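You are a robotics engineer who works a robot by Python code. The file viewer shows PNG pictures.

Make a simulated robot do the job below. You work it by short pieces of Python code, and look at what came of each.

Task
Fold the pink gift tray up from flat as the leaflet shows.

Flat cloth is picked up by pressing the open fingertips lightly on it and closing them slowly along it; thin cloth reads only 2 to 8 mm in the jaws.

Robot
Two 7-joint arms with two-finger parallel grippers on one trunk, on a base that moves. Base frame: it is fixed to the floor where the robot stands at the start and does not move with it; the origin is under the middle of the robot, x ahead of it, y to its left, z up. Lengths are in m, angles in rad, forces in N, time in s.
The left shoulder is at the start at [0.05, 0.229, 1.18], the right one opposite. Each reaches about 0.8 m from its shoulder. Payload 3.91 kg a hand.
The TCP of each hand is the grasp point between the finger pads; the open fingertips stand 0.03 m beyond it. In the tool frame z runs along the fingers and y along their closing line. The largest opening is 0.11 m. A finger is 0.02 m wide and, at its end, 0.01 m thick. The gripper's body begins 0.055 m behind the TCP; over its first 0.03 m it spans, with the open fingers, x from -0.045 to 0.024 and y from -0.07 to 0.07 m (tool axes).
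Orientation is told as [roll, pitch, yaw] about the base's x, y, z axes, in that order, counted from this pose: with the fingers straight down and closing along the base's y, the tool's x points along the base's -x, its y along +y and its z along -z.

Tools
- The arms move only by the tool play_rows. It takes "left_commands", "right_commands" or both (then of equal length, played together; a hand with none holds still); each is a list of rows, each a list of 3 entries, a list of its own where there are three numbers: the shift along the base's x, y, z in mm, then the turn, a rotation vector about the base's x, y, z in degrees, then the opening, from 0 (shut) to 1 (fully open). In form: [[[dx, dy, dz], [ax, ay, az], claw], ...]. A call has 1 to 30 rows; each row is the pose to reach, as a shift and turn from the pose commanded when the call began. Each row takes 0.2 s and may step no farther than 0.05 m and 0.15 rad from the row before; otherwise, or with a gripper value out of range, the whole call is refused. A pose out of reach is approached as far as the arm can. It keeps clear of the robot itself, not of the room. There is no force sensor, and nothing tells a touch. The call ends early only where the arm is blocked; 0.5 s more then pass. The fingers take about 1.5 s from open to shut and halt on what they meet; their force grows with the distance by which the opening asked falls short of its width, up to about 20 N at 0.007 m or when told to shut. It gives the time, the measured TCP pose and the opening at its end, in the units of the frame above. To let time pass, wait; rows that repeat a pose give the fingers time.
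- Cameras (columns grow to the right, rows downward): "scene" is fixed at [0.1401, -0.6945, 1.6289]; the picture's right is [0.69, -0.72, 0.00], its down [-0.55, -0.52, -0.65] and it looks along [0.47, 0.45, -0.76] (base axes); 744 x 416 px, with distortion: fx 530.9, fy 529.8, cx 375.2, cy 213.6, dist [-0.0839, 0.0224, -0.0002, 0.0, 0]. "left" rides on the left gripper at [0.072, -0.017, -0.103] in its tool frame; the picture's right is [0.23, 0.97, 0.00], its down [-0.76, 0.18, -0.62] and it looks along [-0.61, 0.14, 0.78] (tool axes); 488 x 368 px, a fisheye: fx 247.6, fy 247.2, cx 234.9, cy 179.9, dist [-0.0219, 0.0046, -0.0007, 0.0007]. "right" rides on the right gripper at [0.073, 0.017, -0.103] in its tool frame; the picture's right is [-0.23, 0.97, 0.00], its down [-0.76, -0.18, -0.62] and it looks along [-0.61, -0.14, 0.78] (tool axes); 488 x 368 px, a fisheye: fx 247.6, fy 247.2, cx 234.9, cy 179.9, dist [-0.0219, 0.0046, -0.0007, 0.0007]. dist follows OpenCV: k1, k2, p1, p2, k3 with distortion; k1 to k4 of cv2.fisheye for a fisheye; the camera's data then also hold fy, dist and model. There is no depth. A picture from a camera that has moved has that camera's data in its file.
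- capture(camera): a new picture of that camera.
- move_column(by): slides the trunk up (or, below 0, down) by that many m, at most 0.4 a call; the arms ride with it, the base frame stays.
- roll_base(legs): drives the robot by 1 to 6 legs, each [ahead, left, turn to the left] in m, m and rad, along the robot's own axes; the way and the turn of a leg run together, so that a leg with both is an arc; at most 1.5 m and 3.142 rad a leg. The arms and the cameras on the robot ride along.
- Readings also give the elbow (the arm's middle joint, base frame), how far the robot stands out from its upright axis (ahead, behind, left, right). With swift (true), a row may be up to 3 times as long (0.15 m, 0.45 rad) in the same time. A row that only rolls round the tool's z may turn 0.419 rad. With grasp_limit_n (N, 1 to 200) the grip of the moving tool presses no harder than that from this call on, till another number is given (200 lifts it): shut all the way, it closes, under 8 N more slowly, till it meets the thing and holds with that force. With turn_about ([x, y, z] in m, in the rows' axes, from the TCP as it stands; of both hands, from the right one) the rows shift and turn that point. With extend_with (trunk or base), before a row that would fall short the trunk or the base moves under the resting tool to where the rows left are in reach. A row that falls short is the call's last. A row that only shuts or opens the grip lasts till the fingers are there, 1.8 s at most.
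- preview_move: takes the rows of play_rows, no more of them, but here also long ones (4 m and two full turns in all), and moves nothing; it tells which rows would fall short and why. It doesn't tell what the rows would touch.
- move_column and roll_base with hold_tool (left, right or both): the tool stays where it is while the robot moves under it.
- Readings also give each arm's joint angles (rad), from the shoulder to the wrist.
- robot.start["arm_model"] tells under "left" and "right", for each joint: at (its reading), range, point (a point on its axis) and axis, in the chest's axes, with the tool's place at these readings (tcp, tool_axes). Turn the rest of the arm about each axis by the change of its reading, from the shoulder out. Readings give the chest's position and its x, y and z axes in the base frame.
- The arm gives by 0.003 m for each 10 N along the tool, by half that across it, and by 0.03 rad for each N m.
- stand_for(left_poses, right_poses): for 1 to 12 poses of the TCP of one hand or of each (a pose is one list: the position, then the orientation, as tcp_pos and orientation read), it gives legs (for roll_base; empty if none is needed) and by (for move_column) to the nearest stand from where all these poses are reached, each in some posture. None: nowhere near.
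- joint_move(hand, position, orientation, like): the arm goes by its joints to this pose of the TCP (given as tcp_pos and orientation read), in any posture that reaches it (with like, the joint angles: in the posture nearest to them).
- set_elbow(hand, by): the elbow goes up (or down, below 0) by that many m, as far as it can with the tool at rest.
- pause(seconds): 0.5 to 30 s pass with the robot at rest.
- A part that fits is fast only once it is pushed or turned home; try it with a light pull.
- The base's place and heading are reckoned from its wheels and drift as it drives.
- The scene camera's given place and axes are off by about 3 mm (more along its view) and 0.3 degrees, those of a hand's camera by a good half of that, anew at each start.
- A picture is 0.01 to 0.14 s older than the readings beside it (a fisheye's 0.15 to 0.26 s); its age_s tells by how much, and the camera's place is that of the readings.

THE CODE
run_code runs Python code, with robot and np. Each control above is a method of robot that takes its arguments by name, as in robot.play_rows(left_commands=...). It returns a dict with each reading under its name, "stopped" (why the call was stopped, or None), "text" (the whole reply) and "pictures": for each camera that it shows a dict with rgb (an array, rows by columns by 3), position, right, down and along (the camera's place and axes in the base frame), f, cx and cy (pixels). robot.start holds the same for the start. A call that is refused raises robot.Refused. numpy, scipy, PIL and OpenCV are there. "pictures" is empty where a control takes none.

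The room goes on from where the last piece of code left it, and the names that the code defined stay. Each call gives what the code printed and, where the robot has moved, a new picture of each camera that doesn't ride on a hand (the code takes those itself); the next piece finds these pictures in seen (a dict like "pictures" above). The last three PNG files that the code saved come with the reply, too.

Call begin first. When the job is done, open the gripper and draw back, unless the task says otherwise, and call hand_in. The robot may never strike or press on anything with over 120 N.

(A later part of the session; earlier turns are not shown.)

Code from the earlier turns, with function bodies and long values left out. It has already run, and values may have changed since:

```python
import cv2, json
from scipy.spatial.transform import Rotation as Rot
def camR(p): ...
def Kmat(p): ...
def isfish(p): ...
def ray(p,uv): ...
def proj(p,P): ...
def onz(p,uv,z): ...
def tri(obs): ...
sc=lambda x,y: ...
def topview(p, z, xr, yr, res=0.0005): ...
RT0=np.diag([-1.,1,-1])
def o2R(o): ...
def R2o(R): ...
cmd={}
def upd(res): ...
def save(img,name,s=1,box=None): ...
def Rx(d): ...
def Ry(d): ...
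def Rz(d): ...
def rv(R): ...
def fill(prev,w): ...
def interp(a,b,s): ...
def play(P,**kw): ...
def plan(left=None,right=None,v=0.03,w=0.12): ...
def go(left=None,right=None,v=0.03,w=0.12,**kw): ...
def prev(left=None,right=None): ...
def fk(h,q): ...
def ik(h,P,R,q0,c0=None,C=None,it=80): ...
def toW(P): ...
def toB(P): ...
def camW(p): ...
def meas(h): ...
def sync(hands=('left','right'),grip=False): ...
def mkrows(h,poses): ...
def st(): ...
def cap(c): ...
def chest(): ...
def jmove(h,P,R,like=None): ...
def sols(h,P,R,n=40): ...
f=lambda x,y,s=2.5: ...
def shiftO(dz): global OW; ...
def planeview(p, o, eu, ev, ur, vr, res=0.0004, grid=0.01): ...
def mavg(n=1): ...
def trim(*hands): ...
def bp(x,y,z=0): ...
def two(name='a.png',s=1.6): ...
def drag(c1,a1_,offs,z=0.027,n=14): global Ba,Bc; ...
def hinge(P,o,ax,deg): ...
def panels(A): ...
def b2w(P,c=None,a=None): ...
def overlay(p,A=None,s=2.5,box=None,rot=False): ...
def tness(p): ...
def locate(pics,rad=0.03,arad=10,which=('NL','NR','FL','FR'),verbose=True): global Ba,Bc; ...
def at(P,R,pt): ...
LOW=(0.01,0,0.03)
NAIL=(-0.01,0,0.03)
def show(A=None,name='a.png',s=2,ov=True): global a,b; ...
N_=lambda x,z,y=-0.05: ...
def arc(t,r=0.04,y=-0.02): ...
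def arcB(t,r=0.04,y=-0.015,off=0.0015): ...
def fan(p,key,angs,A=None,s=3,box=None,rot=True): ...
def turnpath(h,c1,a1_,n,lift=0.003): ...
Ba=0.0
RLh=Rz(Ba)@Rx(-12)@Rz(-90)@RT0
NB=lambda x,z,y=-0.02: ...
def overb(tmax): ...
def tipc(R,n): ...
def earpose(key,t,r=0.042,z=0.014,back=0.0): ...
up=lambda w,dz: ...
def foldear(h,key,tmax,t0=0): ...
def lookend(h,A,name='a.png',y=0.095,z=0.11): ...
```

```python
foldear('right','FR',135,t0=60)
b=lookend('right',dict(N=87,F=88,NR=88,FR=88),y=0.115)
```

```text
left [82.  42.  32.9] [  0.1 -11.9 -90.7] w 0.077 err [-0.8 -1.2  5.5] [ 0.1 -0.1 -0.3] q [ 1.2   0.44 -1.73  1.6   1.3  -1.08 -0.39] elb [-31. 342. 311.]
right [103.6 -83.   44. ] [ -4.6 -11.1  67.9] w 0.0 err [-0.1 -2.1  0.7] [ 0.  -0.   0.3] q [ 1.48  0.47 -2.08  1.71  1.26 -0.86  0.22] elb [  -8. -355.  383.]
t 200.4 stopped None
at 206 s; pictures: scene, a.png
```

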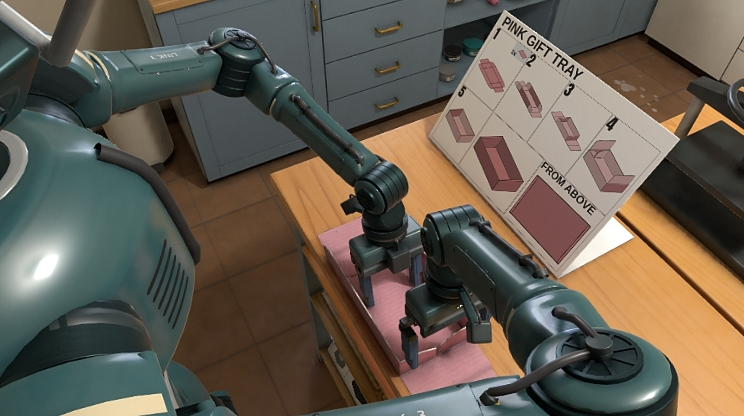

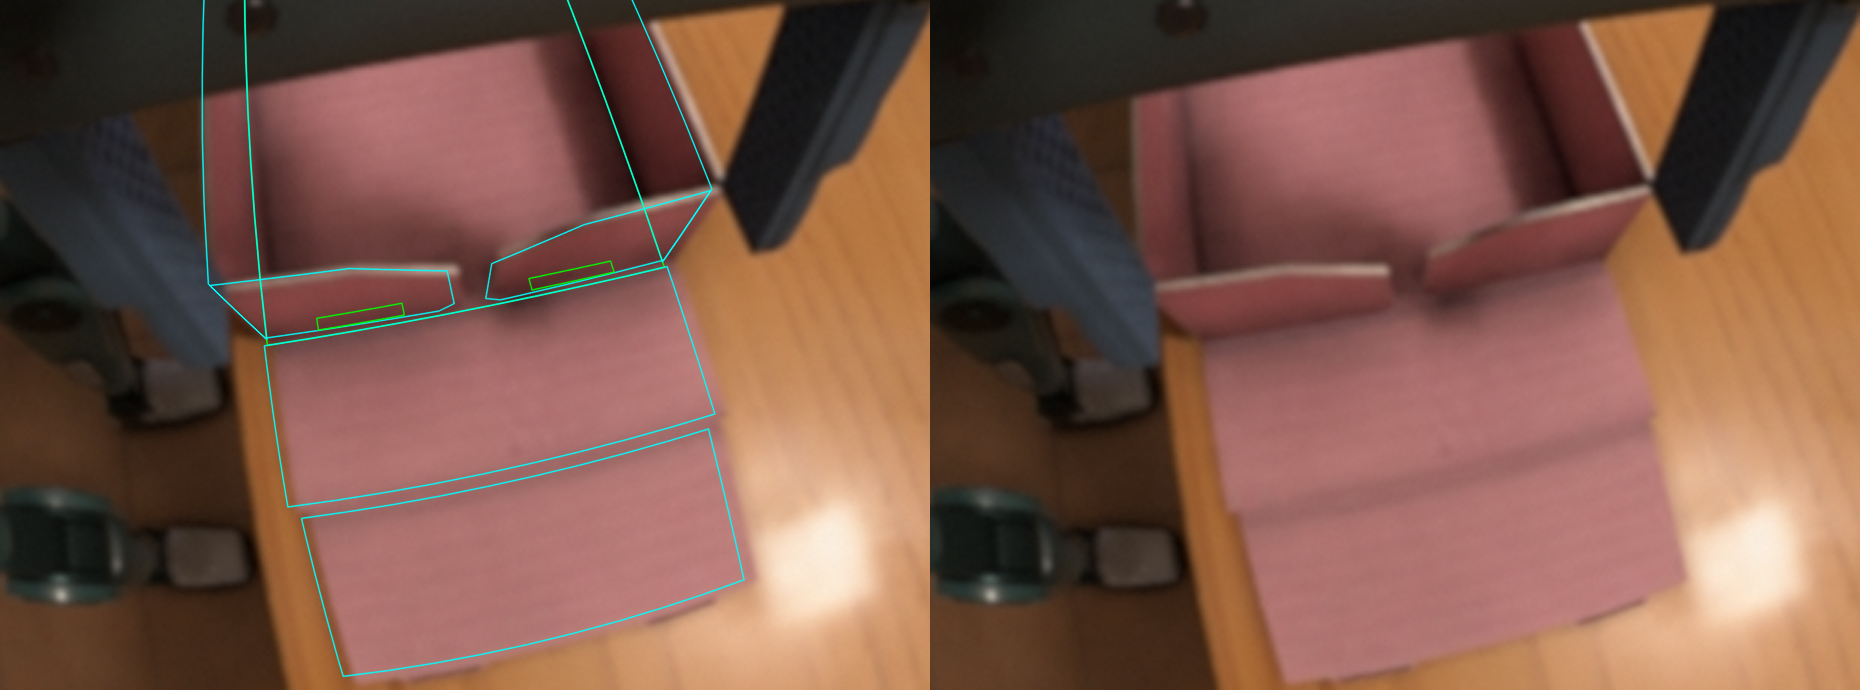

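```python
go(left=[(at(bp(0.0,0.045,0.02),RLh,LOW),),(at(bp(0.0,0.05,0.075),RLh,LOW),),(at(bp(0.0,0.13,0.08),RLh,LOW),)],v=0.02)
RRh=Rz(Ba)@Rx(12)@Rz(90)@RT0
go(right=[(at(bp(0,-0.04,0.075),RRh,LOW),RRh,0.7),(at(bp(0,-0.04,0.075),RRh,LOW),RRh,0.7),(at(bp(0,-0.04,0.012),RRh,LOW),)],v=0.015); trim('right')
go(right=(at(bp(0,-0.04,-0.004),RRh,LOW),),v=0.004); st()
a=lookend('left',dict(N=88,F=88,NR=88,FR=88),y=0.115)
locate([a],0.004,2,which=('NL','FL'))
```

```text
left [ 81.4 126.2 111.1] [  0.1 -11.9 -90.7] w 0.0769 err [-2.  -2.  -0.3] [ 0.1 -0.1 -0.3] q [ 1.34  0.74 -1.65  1.84  1.44 -1.2  -0.49] elb [-62. 422. 357.]
right [ 84.6 -33.6  32.7] [  0.  -12.1  89.3] w 0.0769 err [2.2 1.1 5.3] [ 0.1 -0.  -0.3] q [ 1.48  0.35 -2.09  1.61  1.51 -0.82 -0.27] elb [   4. -318.  377.]
t 214.2 stopped None
blank [82.9  1.7  0.2] score 0.074
at 216 s; pictures: scene, a.png
```

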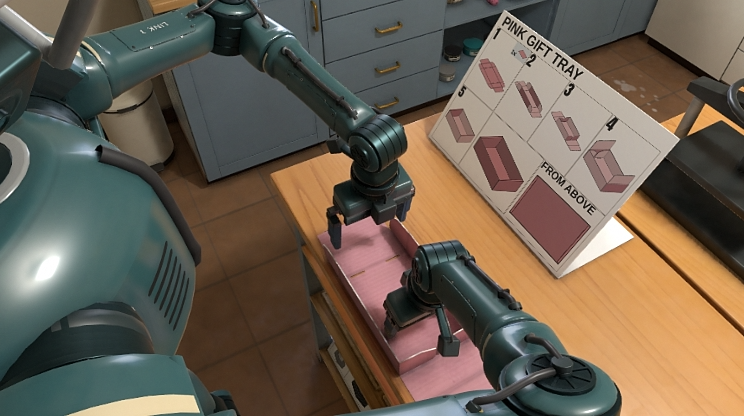

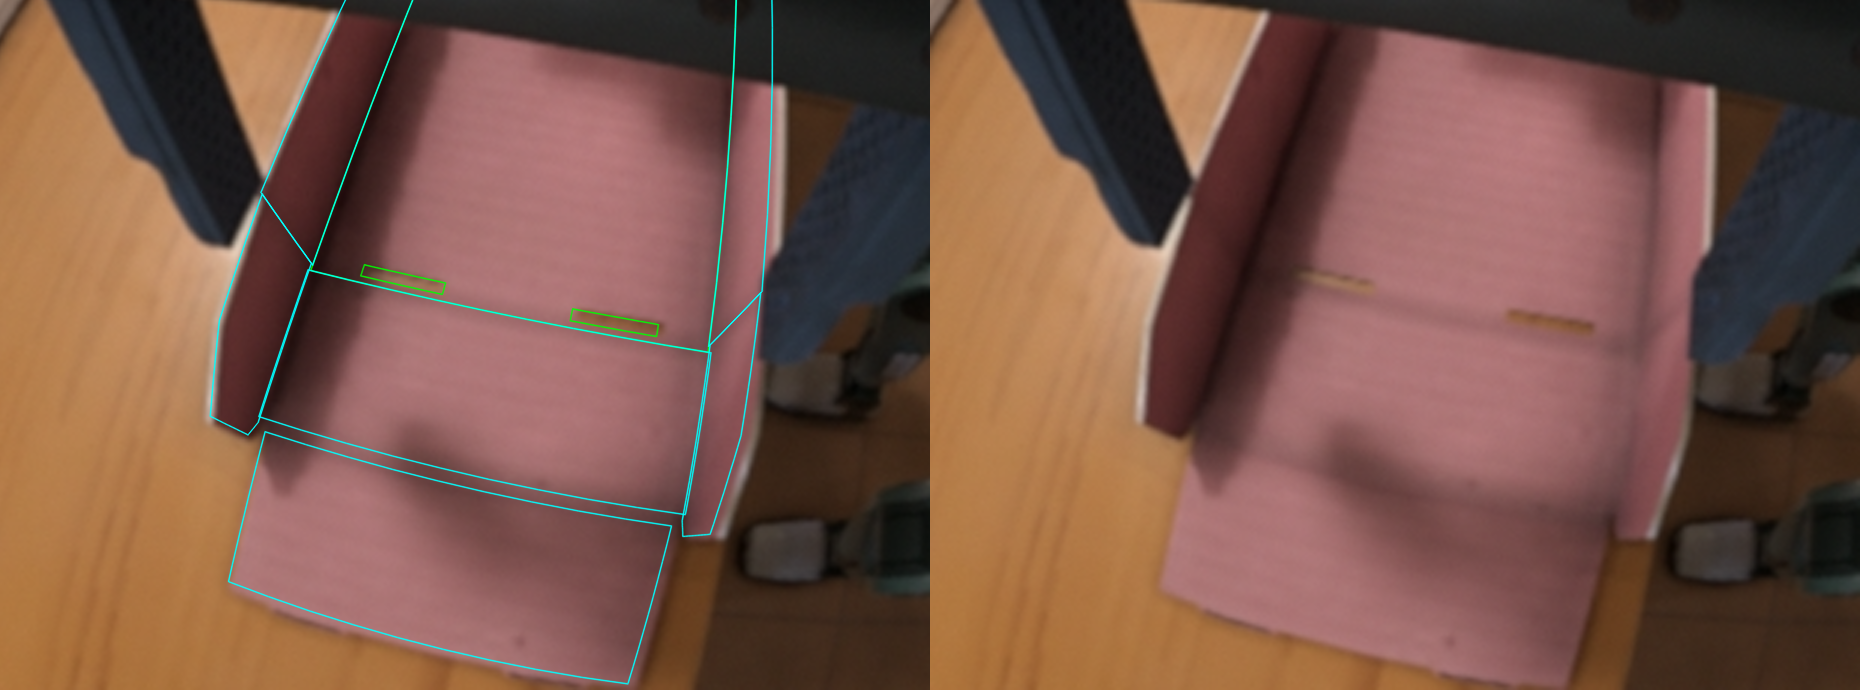

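```python
Ba=-0.1
foldear('left','NL',128)
foldear('left','FL',129)
a=lookend('left',dict(N=88,F=88,NR=88,FR=88,NL=88,FL=88),y=0.115)
```

```text
left [64.8 90.  42.2] [  -3.6  -11.4 -109. ] w 0.0001 err [ 1.9  0.5 -1.1] [-0.2 -0.3 -0.2] q [ 1.33  0.54 -1.86  1.66  1.51 -1.09 -0.8 ] elb [-30. 374. 343.]
right [ 84.6 -33.7  32.7] [  0.  -12.2  89.3] w 0.077 err [2.3 1.  5.3] [ 0.2 -0.  -0.3] q [ 1.47  0.35 -2.09  1.61  1.51 -0.82 -0.26] elb [   5. -317.  376.]
t 228.8 stopped None
left [102.2  88.8  43.4] [  4.  -11.3 -71.3] w 0.0001 err [-1.1  0.1  0.1] [-0.   0.  -0.3] q [ 1.3   0.55 -1.84  1.7   1.2  -1.01  0.02] elb [-34. 374. 339.]
right [ 84.6 -33.7  32.7] [  0.  -12.2  89.3] w 0.077 err [2.3 1.  5.3] [ 0.2 -0.  -0.3] q [ 1.47  0.34 -2.09  1.6   1.5  -0.81 -0.27] elb [   4. -314.  377.]
t 243.4 stopped None
at 249 s; pictures: scene, a.png
```

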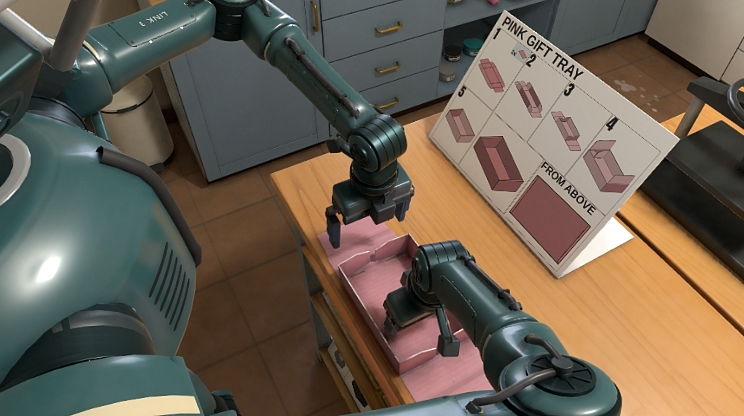

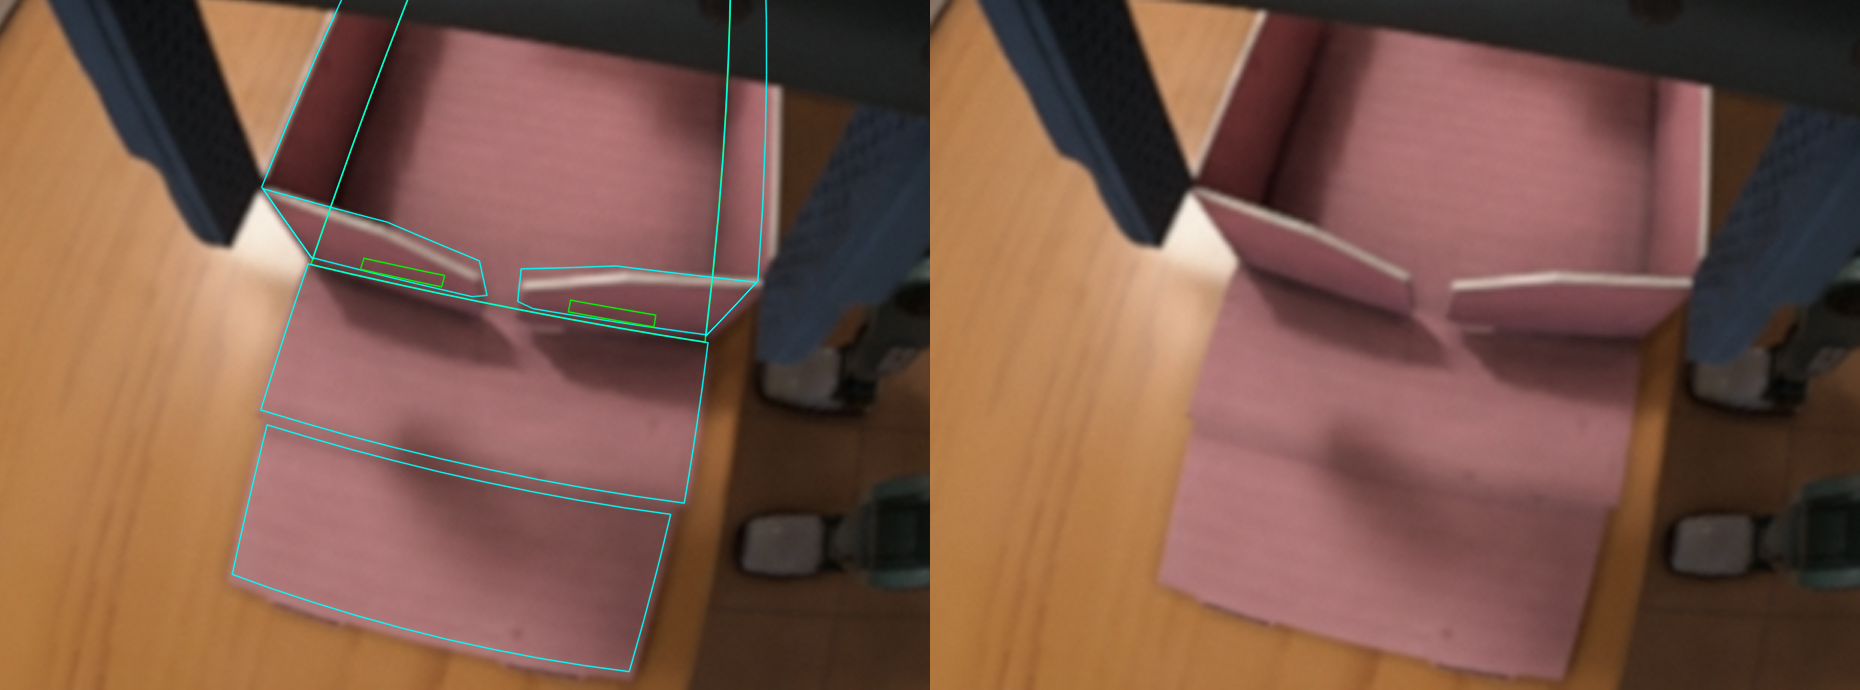

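```python
AE=dict(N=88,F=88,NR=88,FR=88,NL=85,FL=85)
go(right=[(at(bp(0,-0.04,0.02),RRh,LOW),),(at(bp(0,-0.04,0.075),RRh,LOW),)],v=0.02)
RLp=Rz(Ba)@Rx(-40)@Rz(-90)@RT0
go(left=[(bp(0,0.2,0.12),None,0),(at(bp(0,0.225,0.03),RLp,NAIL),RLp,0)])
RGr=Rz(Ba+90)@RT0
go(right=(bp(0.0665,0.01,0.10),RGr,0.3)); trim('right','left')
go(right=(bp(0.0665,0.01,0.05),),v=0.012)
go(right=(None,None,0),grasp_limit_n=20); st()
go(right=(cmd['right'][0]+[0,0,0.045],),v=0.008)
show(AE)
```

```text
left [ 84.4 254.   45.7] [ -0.3 -40.2 -89.8] w 0.0001 err [ 1.2  0.3 -0.9] [-0.2  0.2  0.1] q [ 1.09  1.06 -1.65  1.52  2.16 -0.87 -1.54] elb [-155.  489.  339.]
right [146.4   9.9  49. ] [-0.3  0.2 89.7] w 0.0014 err [-3.  -1.7 -1. ] [-0.2 -0.3 -0.2] q [ 1.47  0.04 -2.05  1.17  1.66 -1.09 -0.43] elb [  13. -221.  378.]
t 257.6 stopped None
at 260 s; pictures: scene, a.png
```

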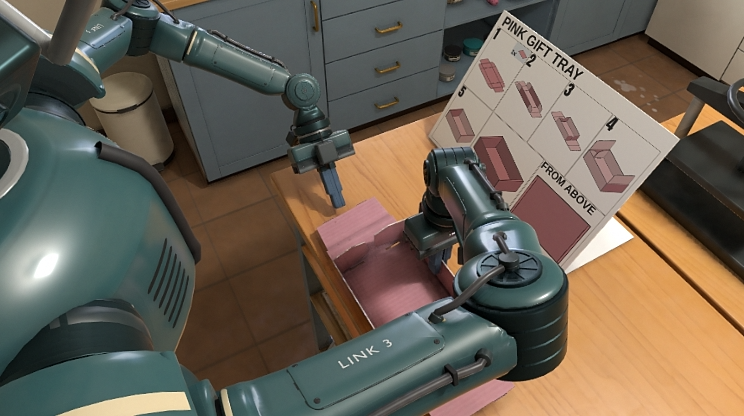

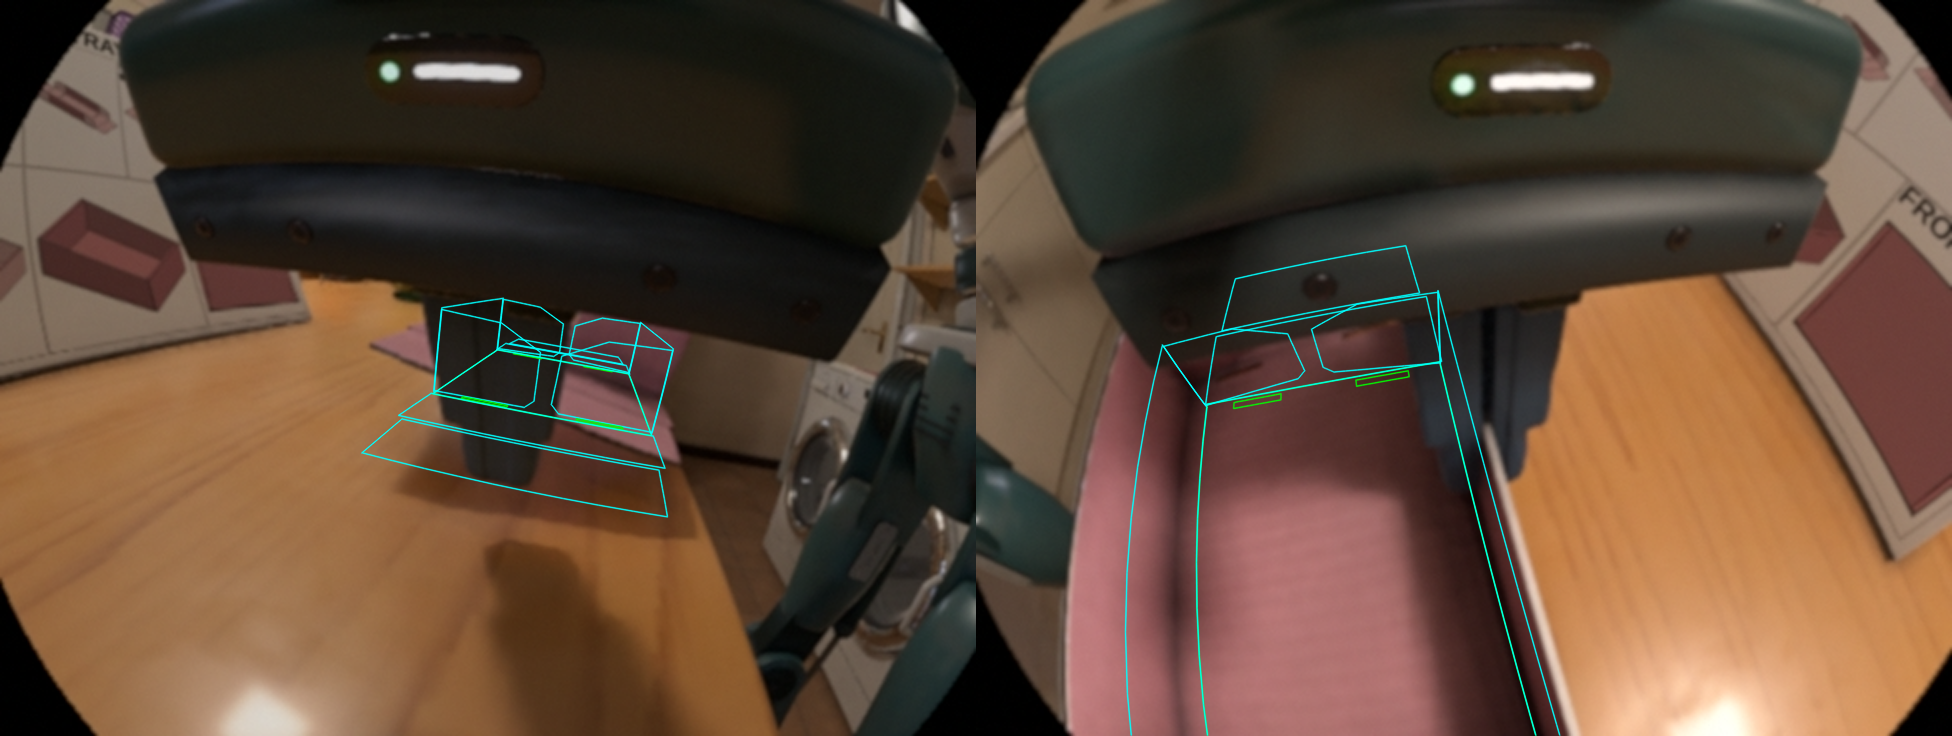

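```python
zr0=0.05
go(right=(cmd['right'][0]+[0,0,0.012],),left=(at(bp(0,0.222,0.017),RLp,NAIL),),v=0.008)
go(left=(at(bp(0,0.183,0.017),RLp,NAIL),),v=0.008)
show(AE,ov=False,s=1.5,name='b.png')
go(right=(np.r_[cmd['right'][0][:2],zr0+0.0],),v=0.005); st()
show({**AE,'L':20})
```

```text
left [ 83.4 211.4  33. ] [ -0.3 -40.2 -89.8] w 0.0001 err [ 0.2 -0.3 -0.6] [-0.2  0.2  0.1] q [ 1.12  0.98 -1.72  1.56  2.12 -0.77 -1.45] elb [-135.  478.  333.]
right [148.7   8.9  50.2] [-0.4 -0.1 89.9] w 0.0012 err [-0.7 -2.8  0.2] [ 0.1 -0.4  0. ] q [ 1.47  0.05 -2.04  1.18  1.66 -1.09 -0.43] elb [  16. -223.  380.]
t 265.5 stopped None
at 266 s; pictures: scene, b.png, a.png
```

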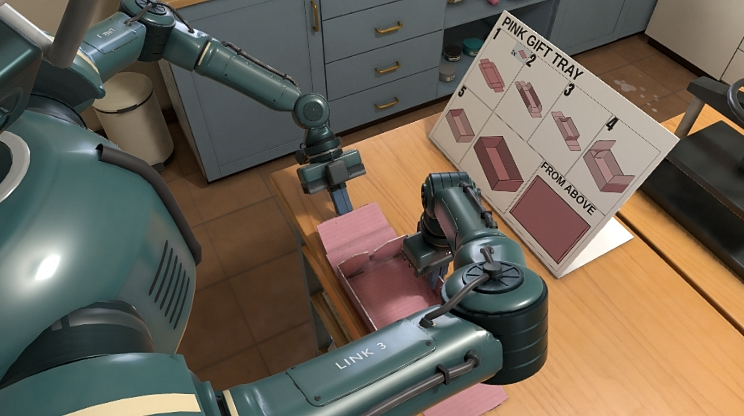

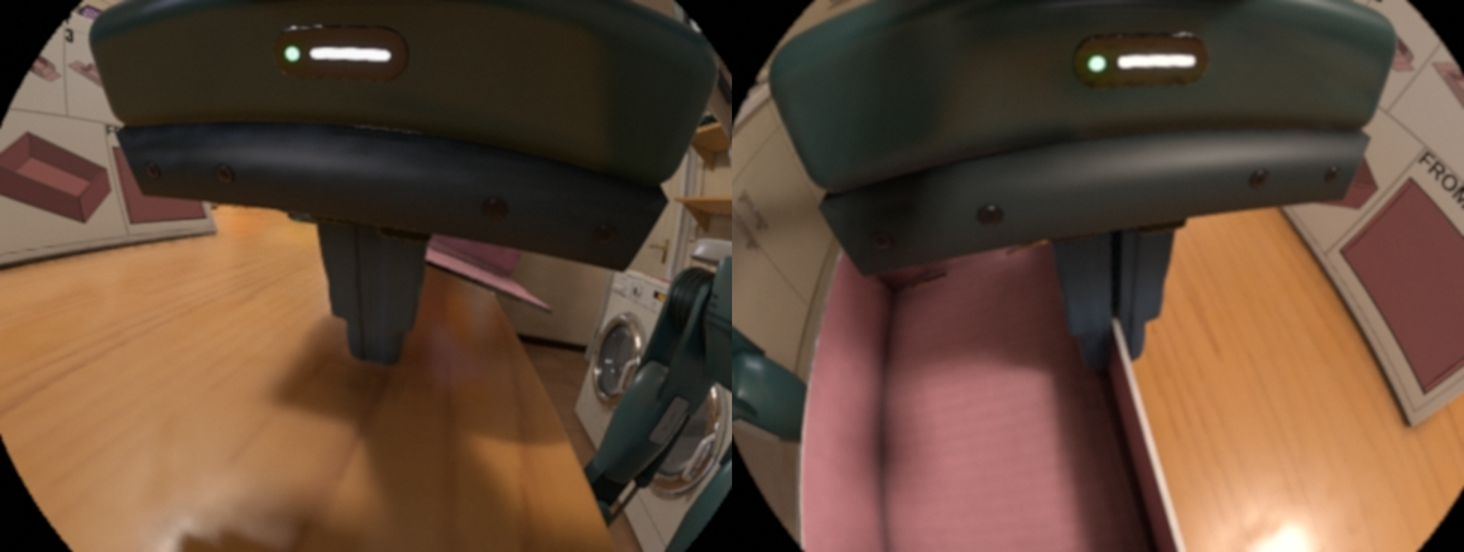

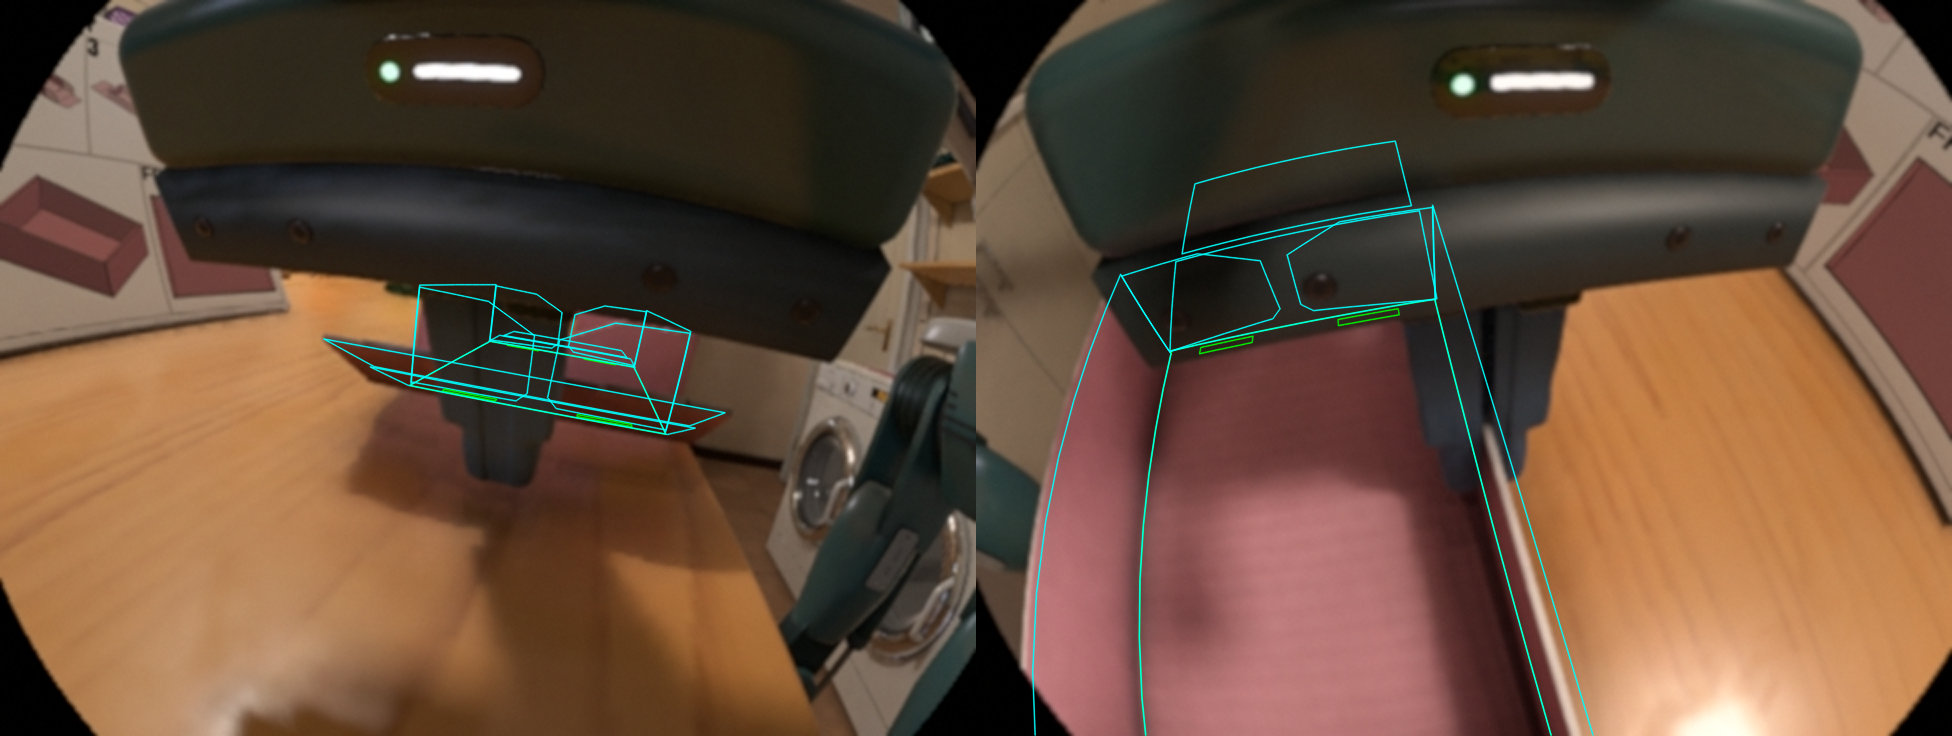

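```python
def endarc(e,t,r,R,x=0.0,off=0.001):
    sy=1 if e=='L' else -1; t=np.radians(t)
    return (at(bp(x,sy*(0.1005+r*np.cos(t)+off*np.sin(t)),0.001+r*np.sin(t)-off*np.cos(t)),R,NAIL),R)
go(right=(cmd['right'][0]-[0,0,0.0015],))
go(left=[endarc('L',t,r,RLp) for t,r in((15,.083),(25,.08),(35,.078),(45,.075),(55,.072))],v=0.006); st()
show({**AE,'L':55})
```

```text
left [ 83.6 173.9  79.5] [  0.1 -40.3 -89.7] w 0.0001 err [0.5 2.6 3.5] [-0.3 -0.   0.5] q [ 1.23  0.97 -1.75  1.7   2.04 -0.75 -1.23] elb [-119.  472.  353.]
right [148.7   7.7  49.9] [-0.4  0.2 90. ] w 0.0012 err [-0.7 -3.9  1.4] [-0.2 -0.4  0.1] q [ 1.46  0.05 -2.05  1.17  1.66 -1.09 -0.43] elb [  16. -226.  378.]
t 269.2 stopped None
at 270 s; pictures: scene, a.png
```

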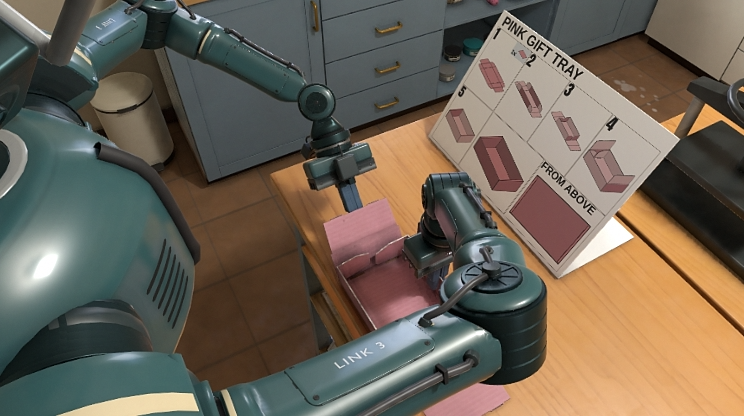

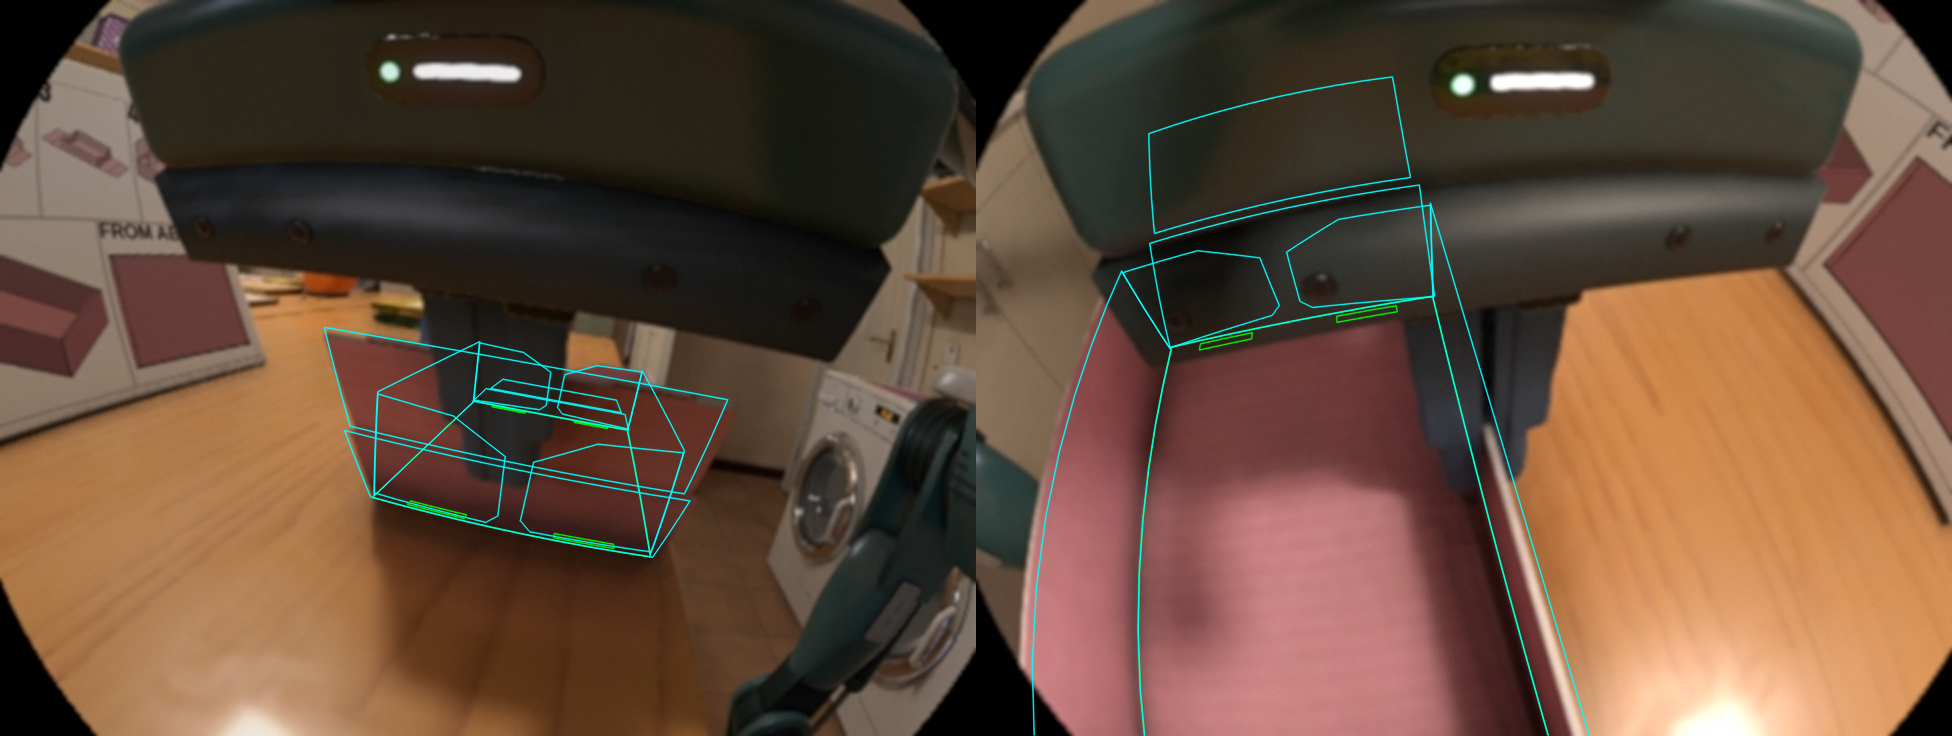

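```python
go(left=[endarc('L',t,0.069,RLp) for t in (65,75,85,92,97)],v=0.005); st()
show({**AE,'L':90,'NL':90,'FL':90}); save(cap('scene'),'b.png',4,(290,150,480,340))
```

```text
left [ 82.7 121.1  85.7] [ -0.2 -39.8 -89.8] w 0.0001 err [-0.4 -0.7 -0.5] [0.2 0.1 0.2] q [ 1.26  0.87 -1.78  1.74  1.93 -0.7  -1.03] elb [-94. 456. 349.]
right [148.4   8.1  49.9] [-0.4  0.2 90.1] w 0.0012 err [-0.9 -3.6  1.4] [-0.2 -0.4  0.2] q [ 1.47  0.04 -2.05  1.17  1.66 -1.09 -0.44] elb [  16. -226.  379.]
t 272.6 stopped None
at 273 s; pictures: scene, a.png, b.png
```

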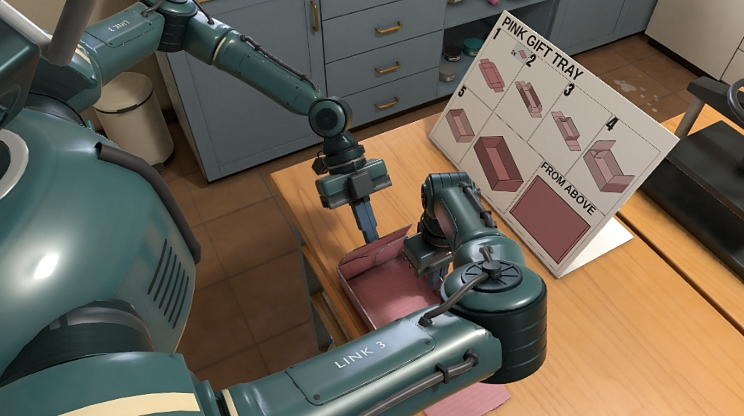

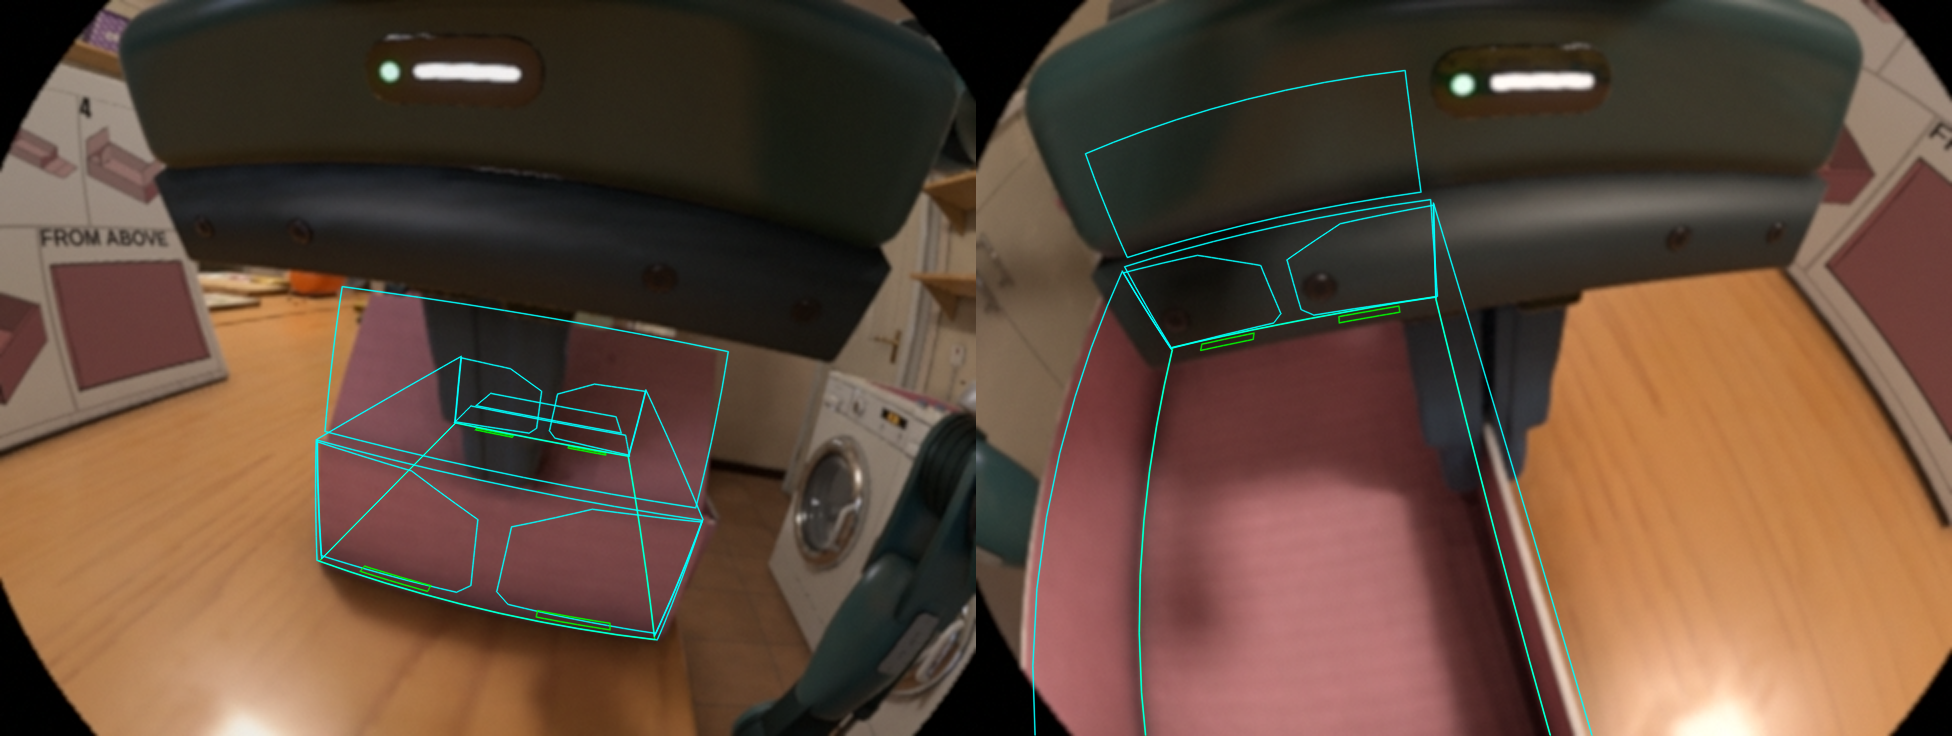

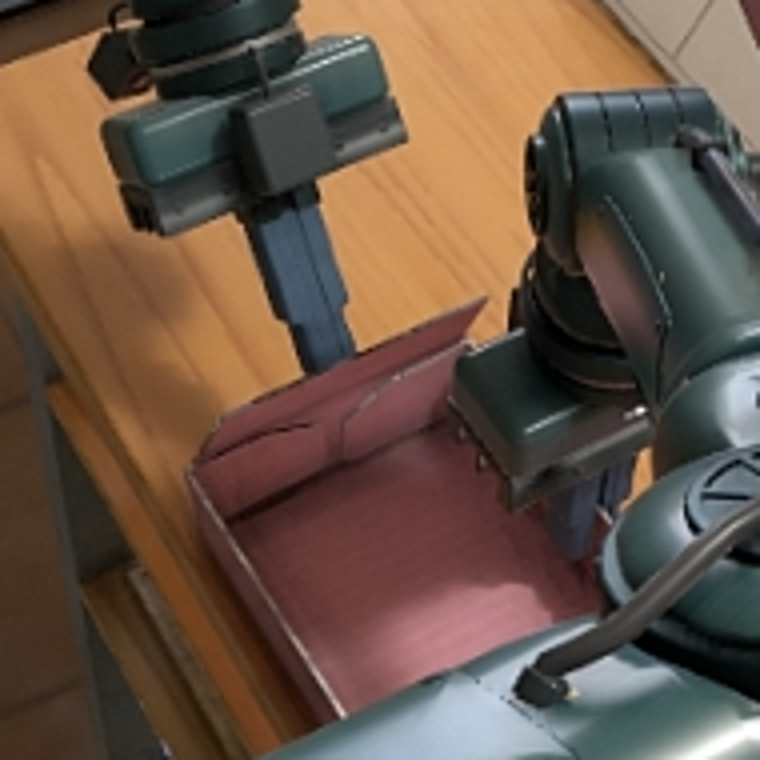

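```python
go(left=[endarc('L',t,0.069,RLp) for t in (85,70,55,45)],v=0.008)
go(left=(at(bp(0,0.2,0.06),RLp,NAIL),),v=0.015)
show({**AE,'L':55,'L2':5})
go(right=(cmd['right'][0]+[0,0,0.0015],)); go(right=(None,None,0.3))
go(right=(cmd['right'][0]+[0,0,0.06],),v=0.02)
RRq=Rz(Ba)@Rx(40)@Rz(90)@RT0
go(right=[(bp(0,-0.15,0.13),None,0),(at(bp(0,-0.225,0.03),RRq,NAIL),RRq,0)],left=[(at(bp(0,0.2,0.13),RLp,NAIL),),(bp(0.03,0.06,0.16),Rz(Ba-90)@RT0,0.3)])
go(left=(bp(0.0665,-0.01,0.10),Rz(Ba-90)@RT0,0.3)); trim('right','left'); st()
show({**AE,'L':55,'L2':5},'b.png')
```

```text
left [150.5  -8.4 101.8] [ -0.3   0.1 -90. ] w 0.0334 err [1.2 0.  1.8] [0.1 0.3 0.1] q [ 1.46  0.09 -1.86  1.22  1.58 -1.26 -0.44] elb [ 11. 239. 385.]
right [  81.4 -248.4   42.6] [ -0.1 -39.9  89.7] w 0.0 err [-1.   1.8 -4. ] [-0.1 -0.1 -0.2] q [ 1.2   1.07 -1.83  1.56  2.24 -0.76 -1.57] elb [-134. -493.  360.]
t 286.3 stopped None
at 287 s; pictures: scene, a.png, b.png
```

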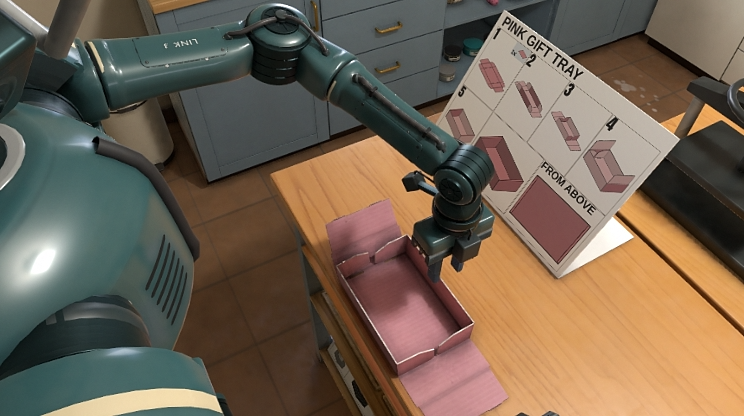

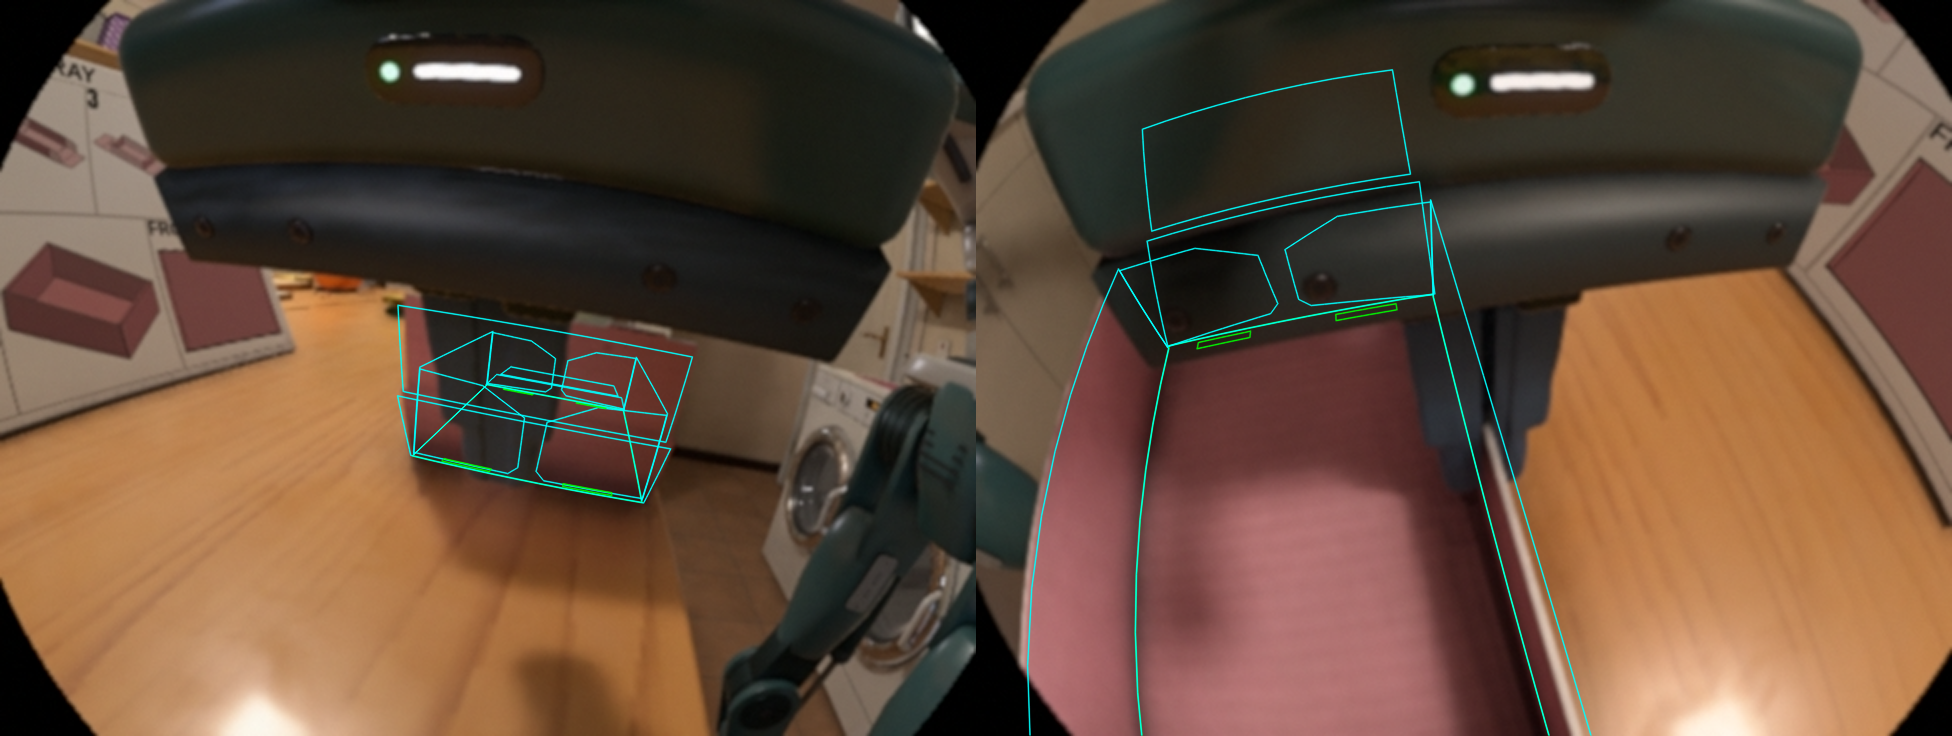

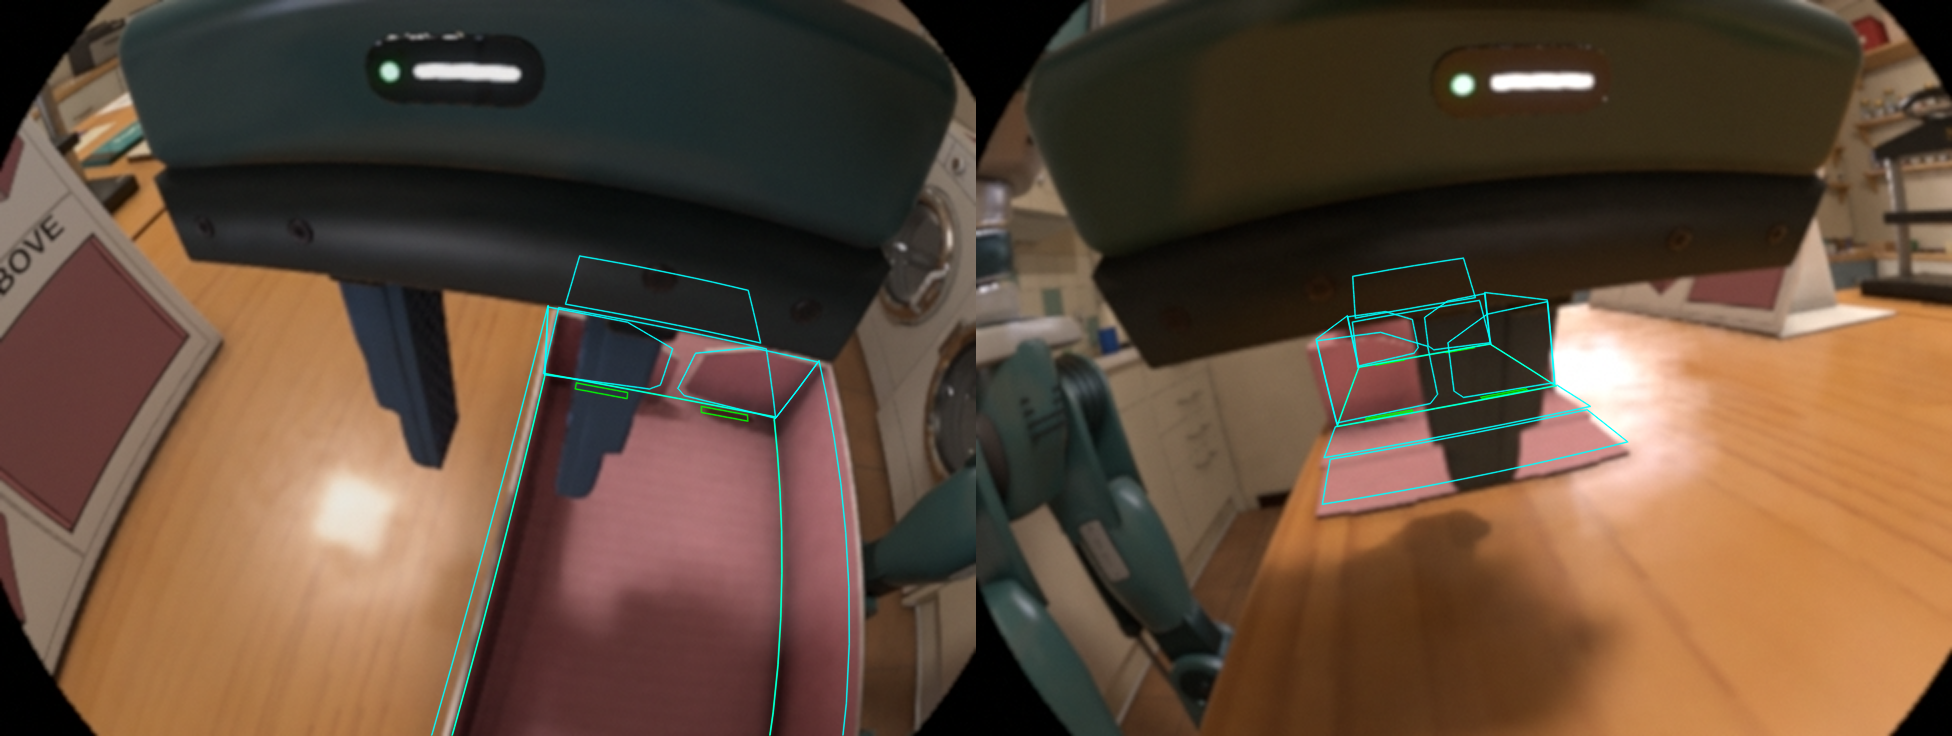

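```python
def trim(*hands,k=8,verbose=True):
    tg={h:(cmd[h][0].copy(),cmd[h][1].copy()) for h in hands}; E={h:[] for h in hands}; ER={h:[] for h in hands}
    for i in range(k):
        go(**{h:(tg[h][0]+[0,0,0.003*((i+1)%2)],) for h in hands})
        for h in hands:
            P,R=meas(h); E[h].append(P-cmd[h][0]); ER[h].append(rv(R@cmd[h][1].T))
    for h in hands:
        e=np.mean(E[h],0); er=np.mean(ER[h],0)
        if verbose: print('trim',h,(e*1000).round(1),'sd',(np.std(E[h],0)*1000).round(1),np.degrees(er).round(2))
        cmd[h][0]=cmd[h][0]+e; cmd[h][1]=Rot.from_rotvec(er).as_matrix()@cmd[h][1]
    go(**tg)
trim('left','right'); trim('left','right')
Bc=np.array([0.0812,-0.0005,0])
go(left=(bp(0.0665,-0.01,0.05),),v=0.012)
go(left=(None,None,0),grasp_limit_n=20); st()
go(left=(cmd['left'][0]+[0,0,0.058],),right=(at(bp(0,-0.224,0.018),RRq,NAIL),),v=0.008)
show(AE,ov=False,s=1.5)
```

```text
trim left [1.6 0.7 1.8] sd [0.8 0.6 0.5] [0.09 0.29 0.1 ]
trim right [-1.   1.7 -1.7] sd [0.6 0.9 1.1] [-0.09 -0.07 -0.15]
trim left [-0.7 -0.8 -0.8] sd [0.7 0.7 0.8] [-0.06 -0.07  0.21]
trim right [-0.8 -0.3 -0.9] sd [0.5 0.7 0.5] [-0.1  -0.03 -0.1 ]
left [148.2 -11.3  50.6] [ -0.1   0.1 -90.5] w 0.0015 err [ 0.6 -0.6  0.6] [ 0.1  0.1 -0.4] q [ 1.38  0.05 -1.92  1.13  1.55 -1.16 -0.47] elb [  8. 227. 357.]
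right [  83.9 -249.4   47. ] [ -0.1 -39.9  90.2] w 0.0 err [1.5 0.8 0.4] [-0.1 -0.   0.3] q [ 1.18  1.07 -1.8   1.56  2.23 -0.78 -1.56] elb [-138. -493.  359.]
t 298.7 stopped None
at 301 s; pictures: scene, a.png
```

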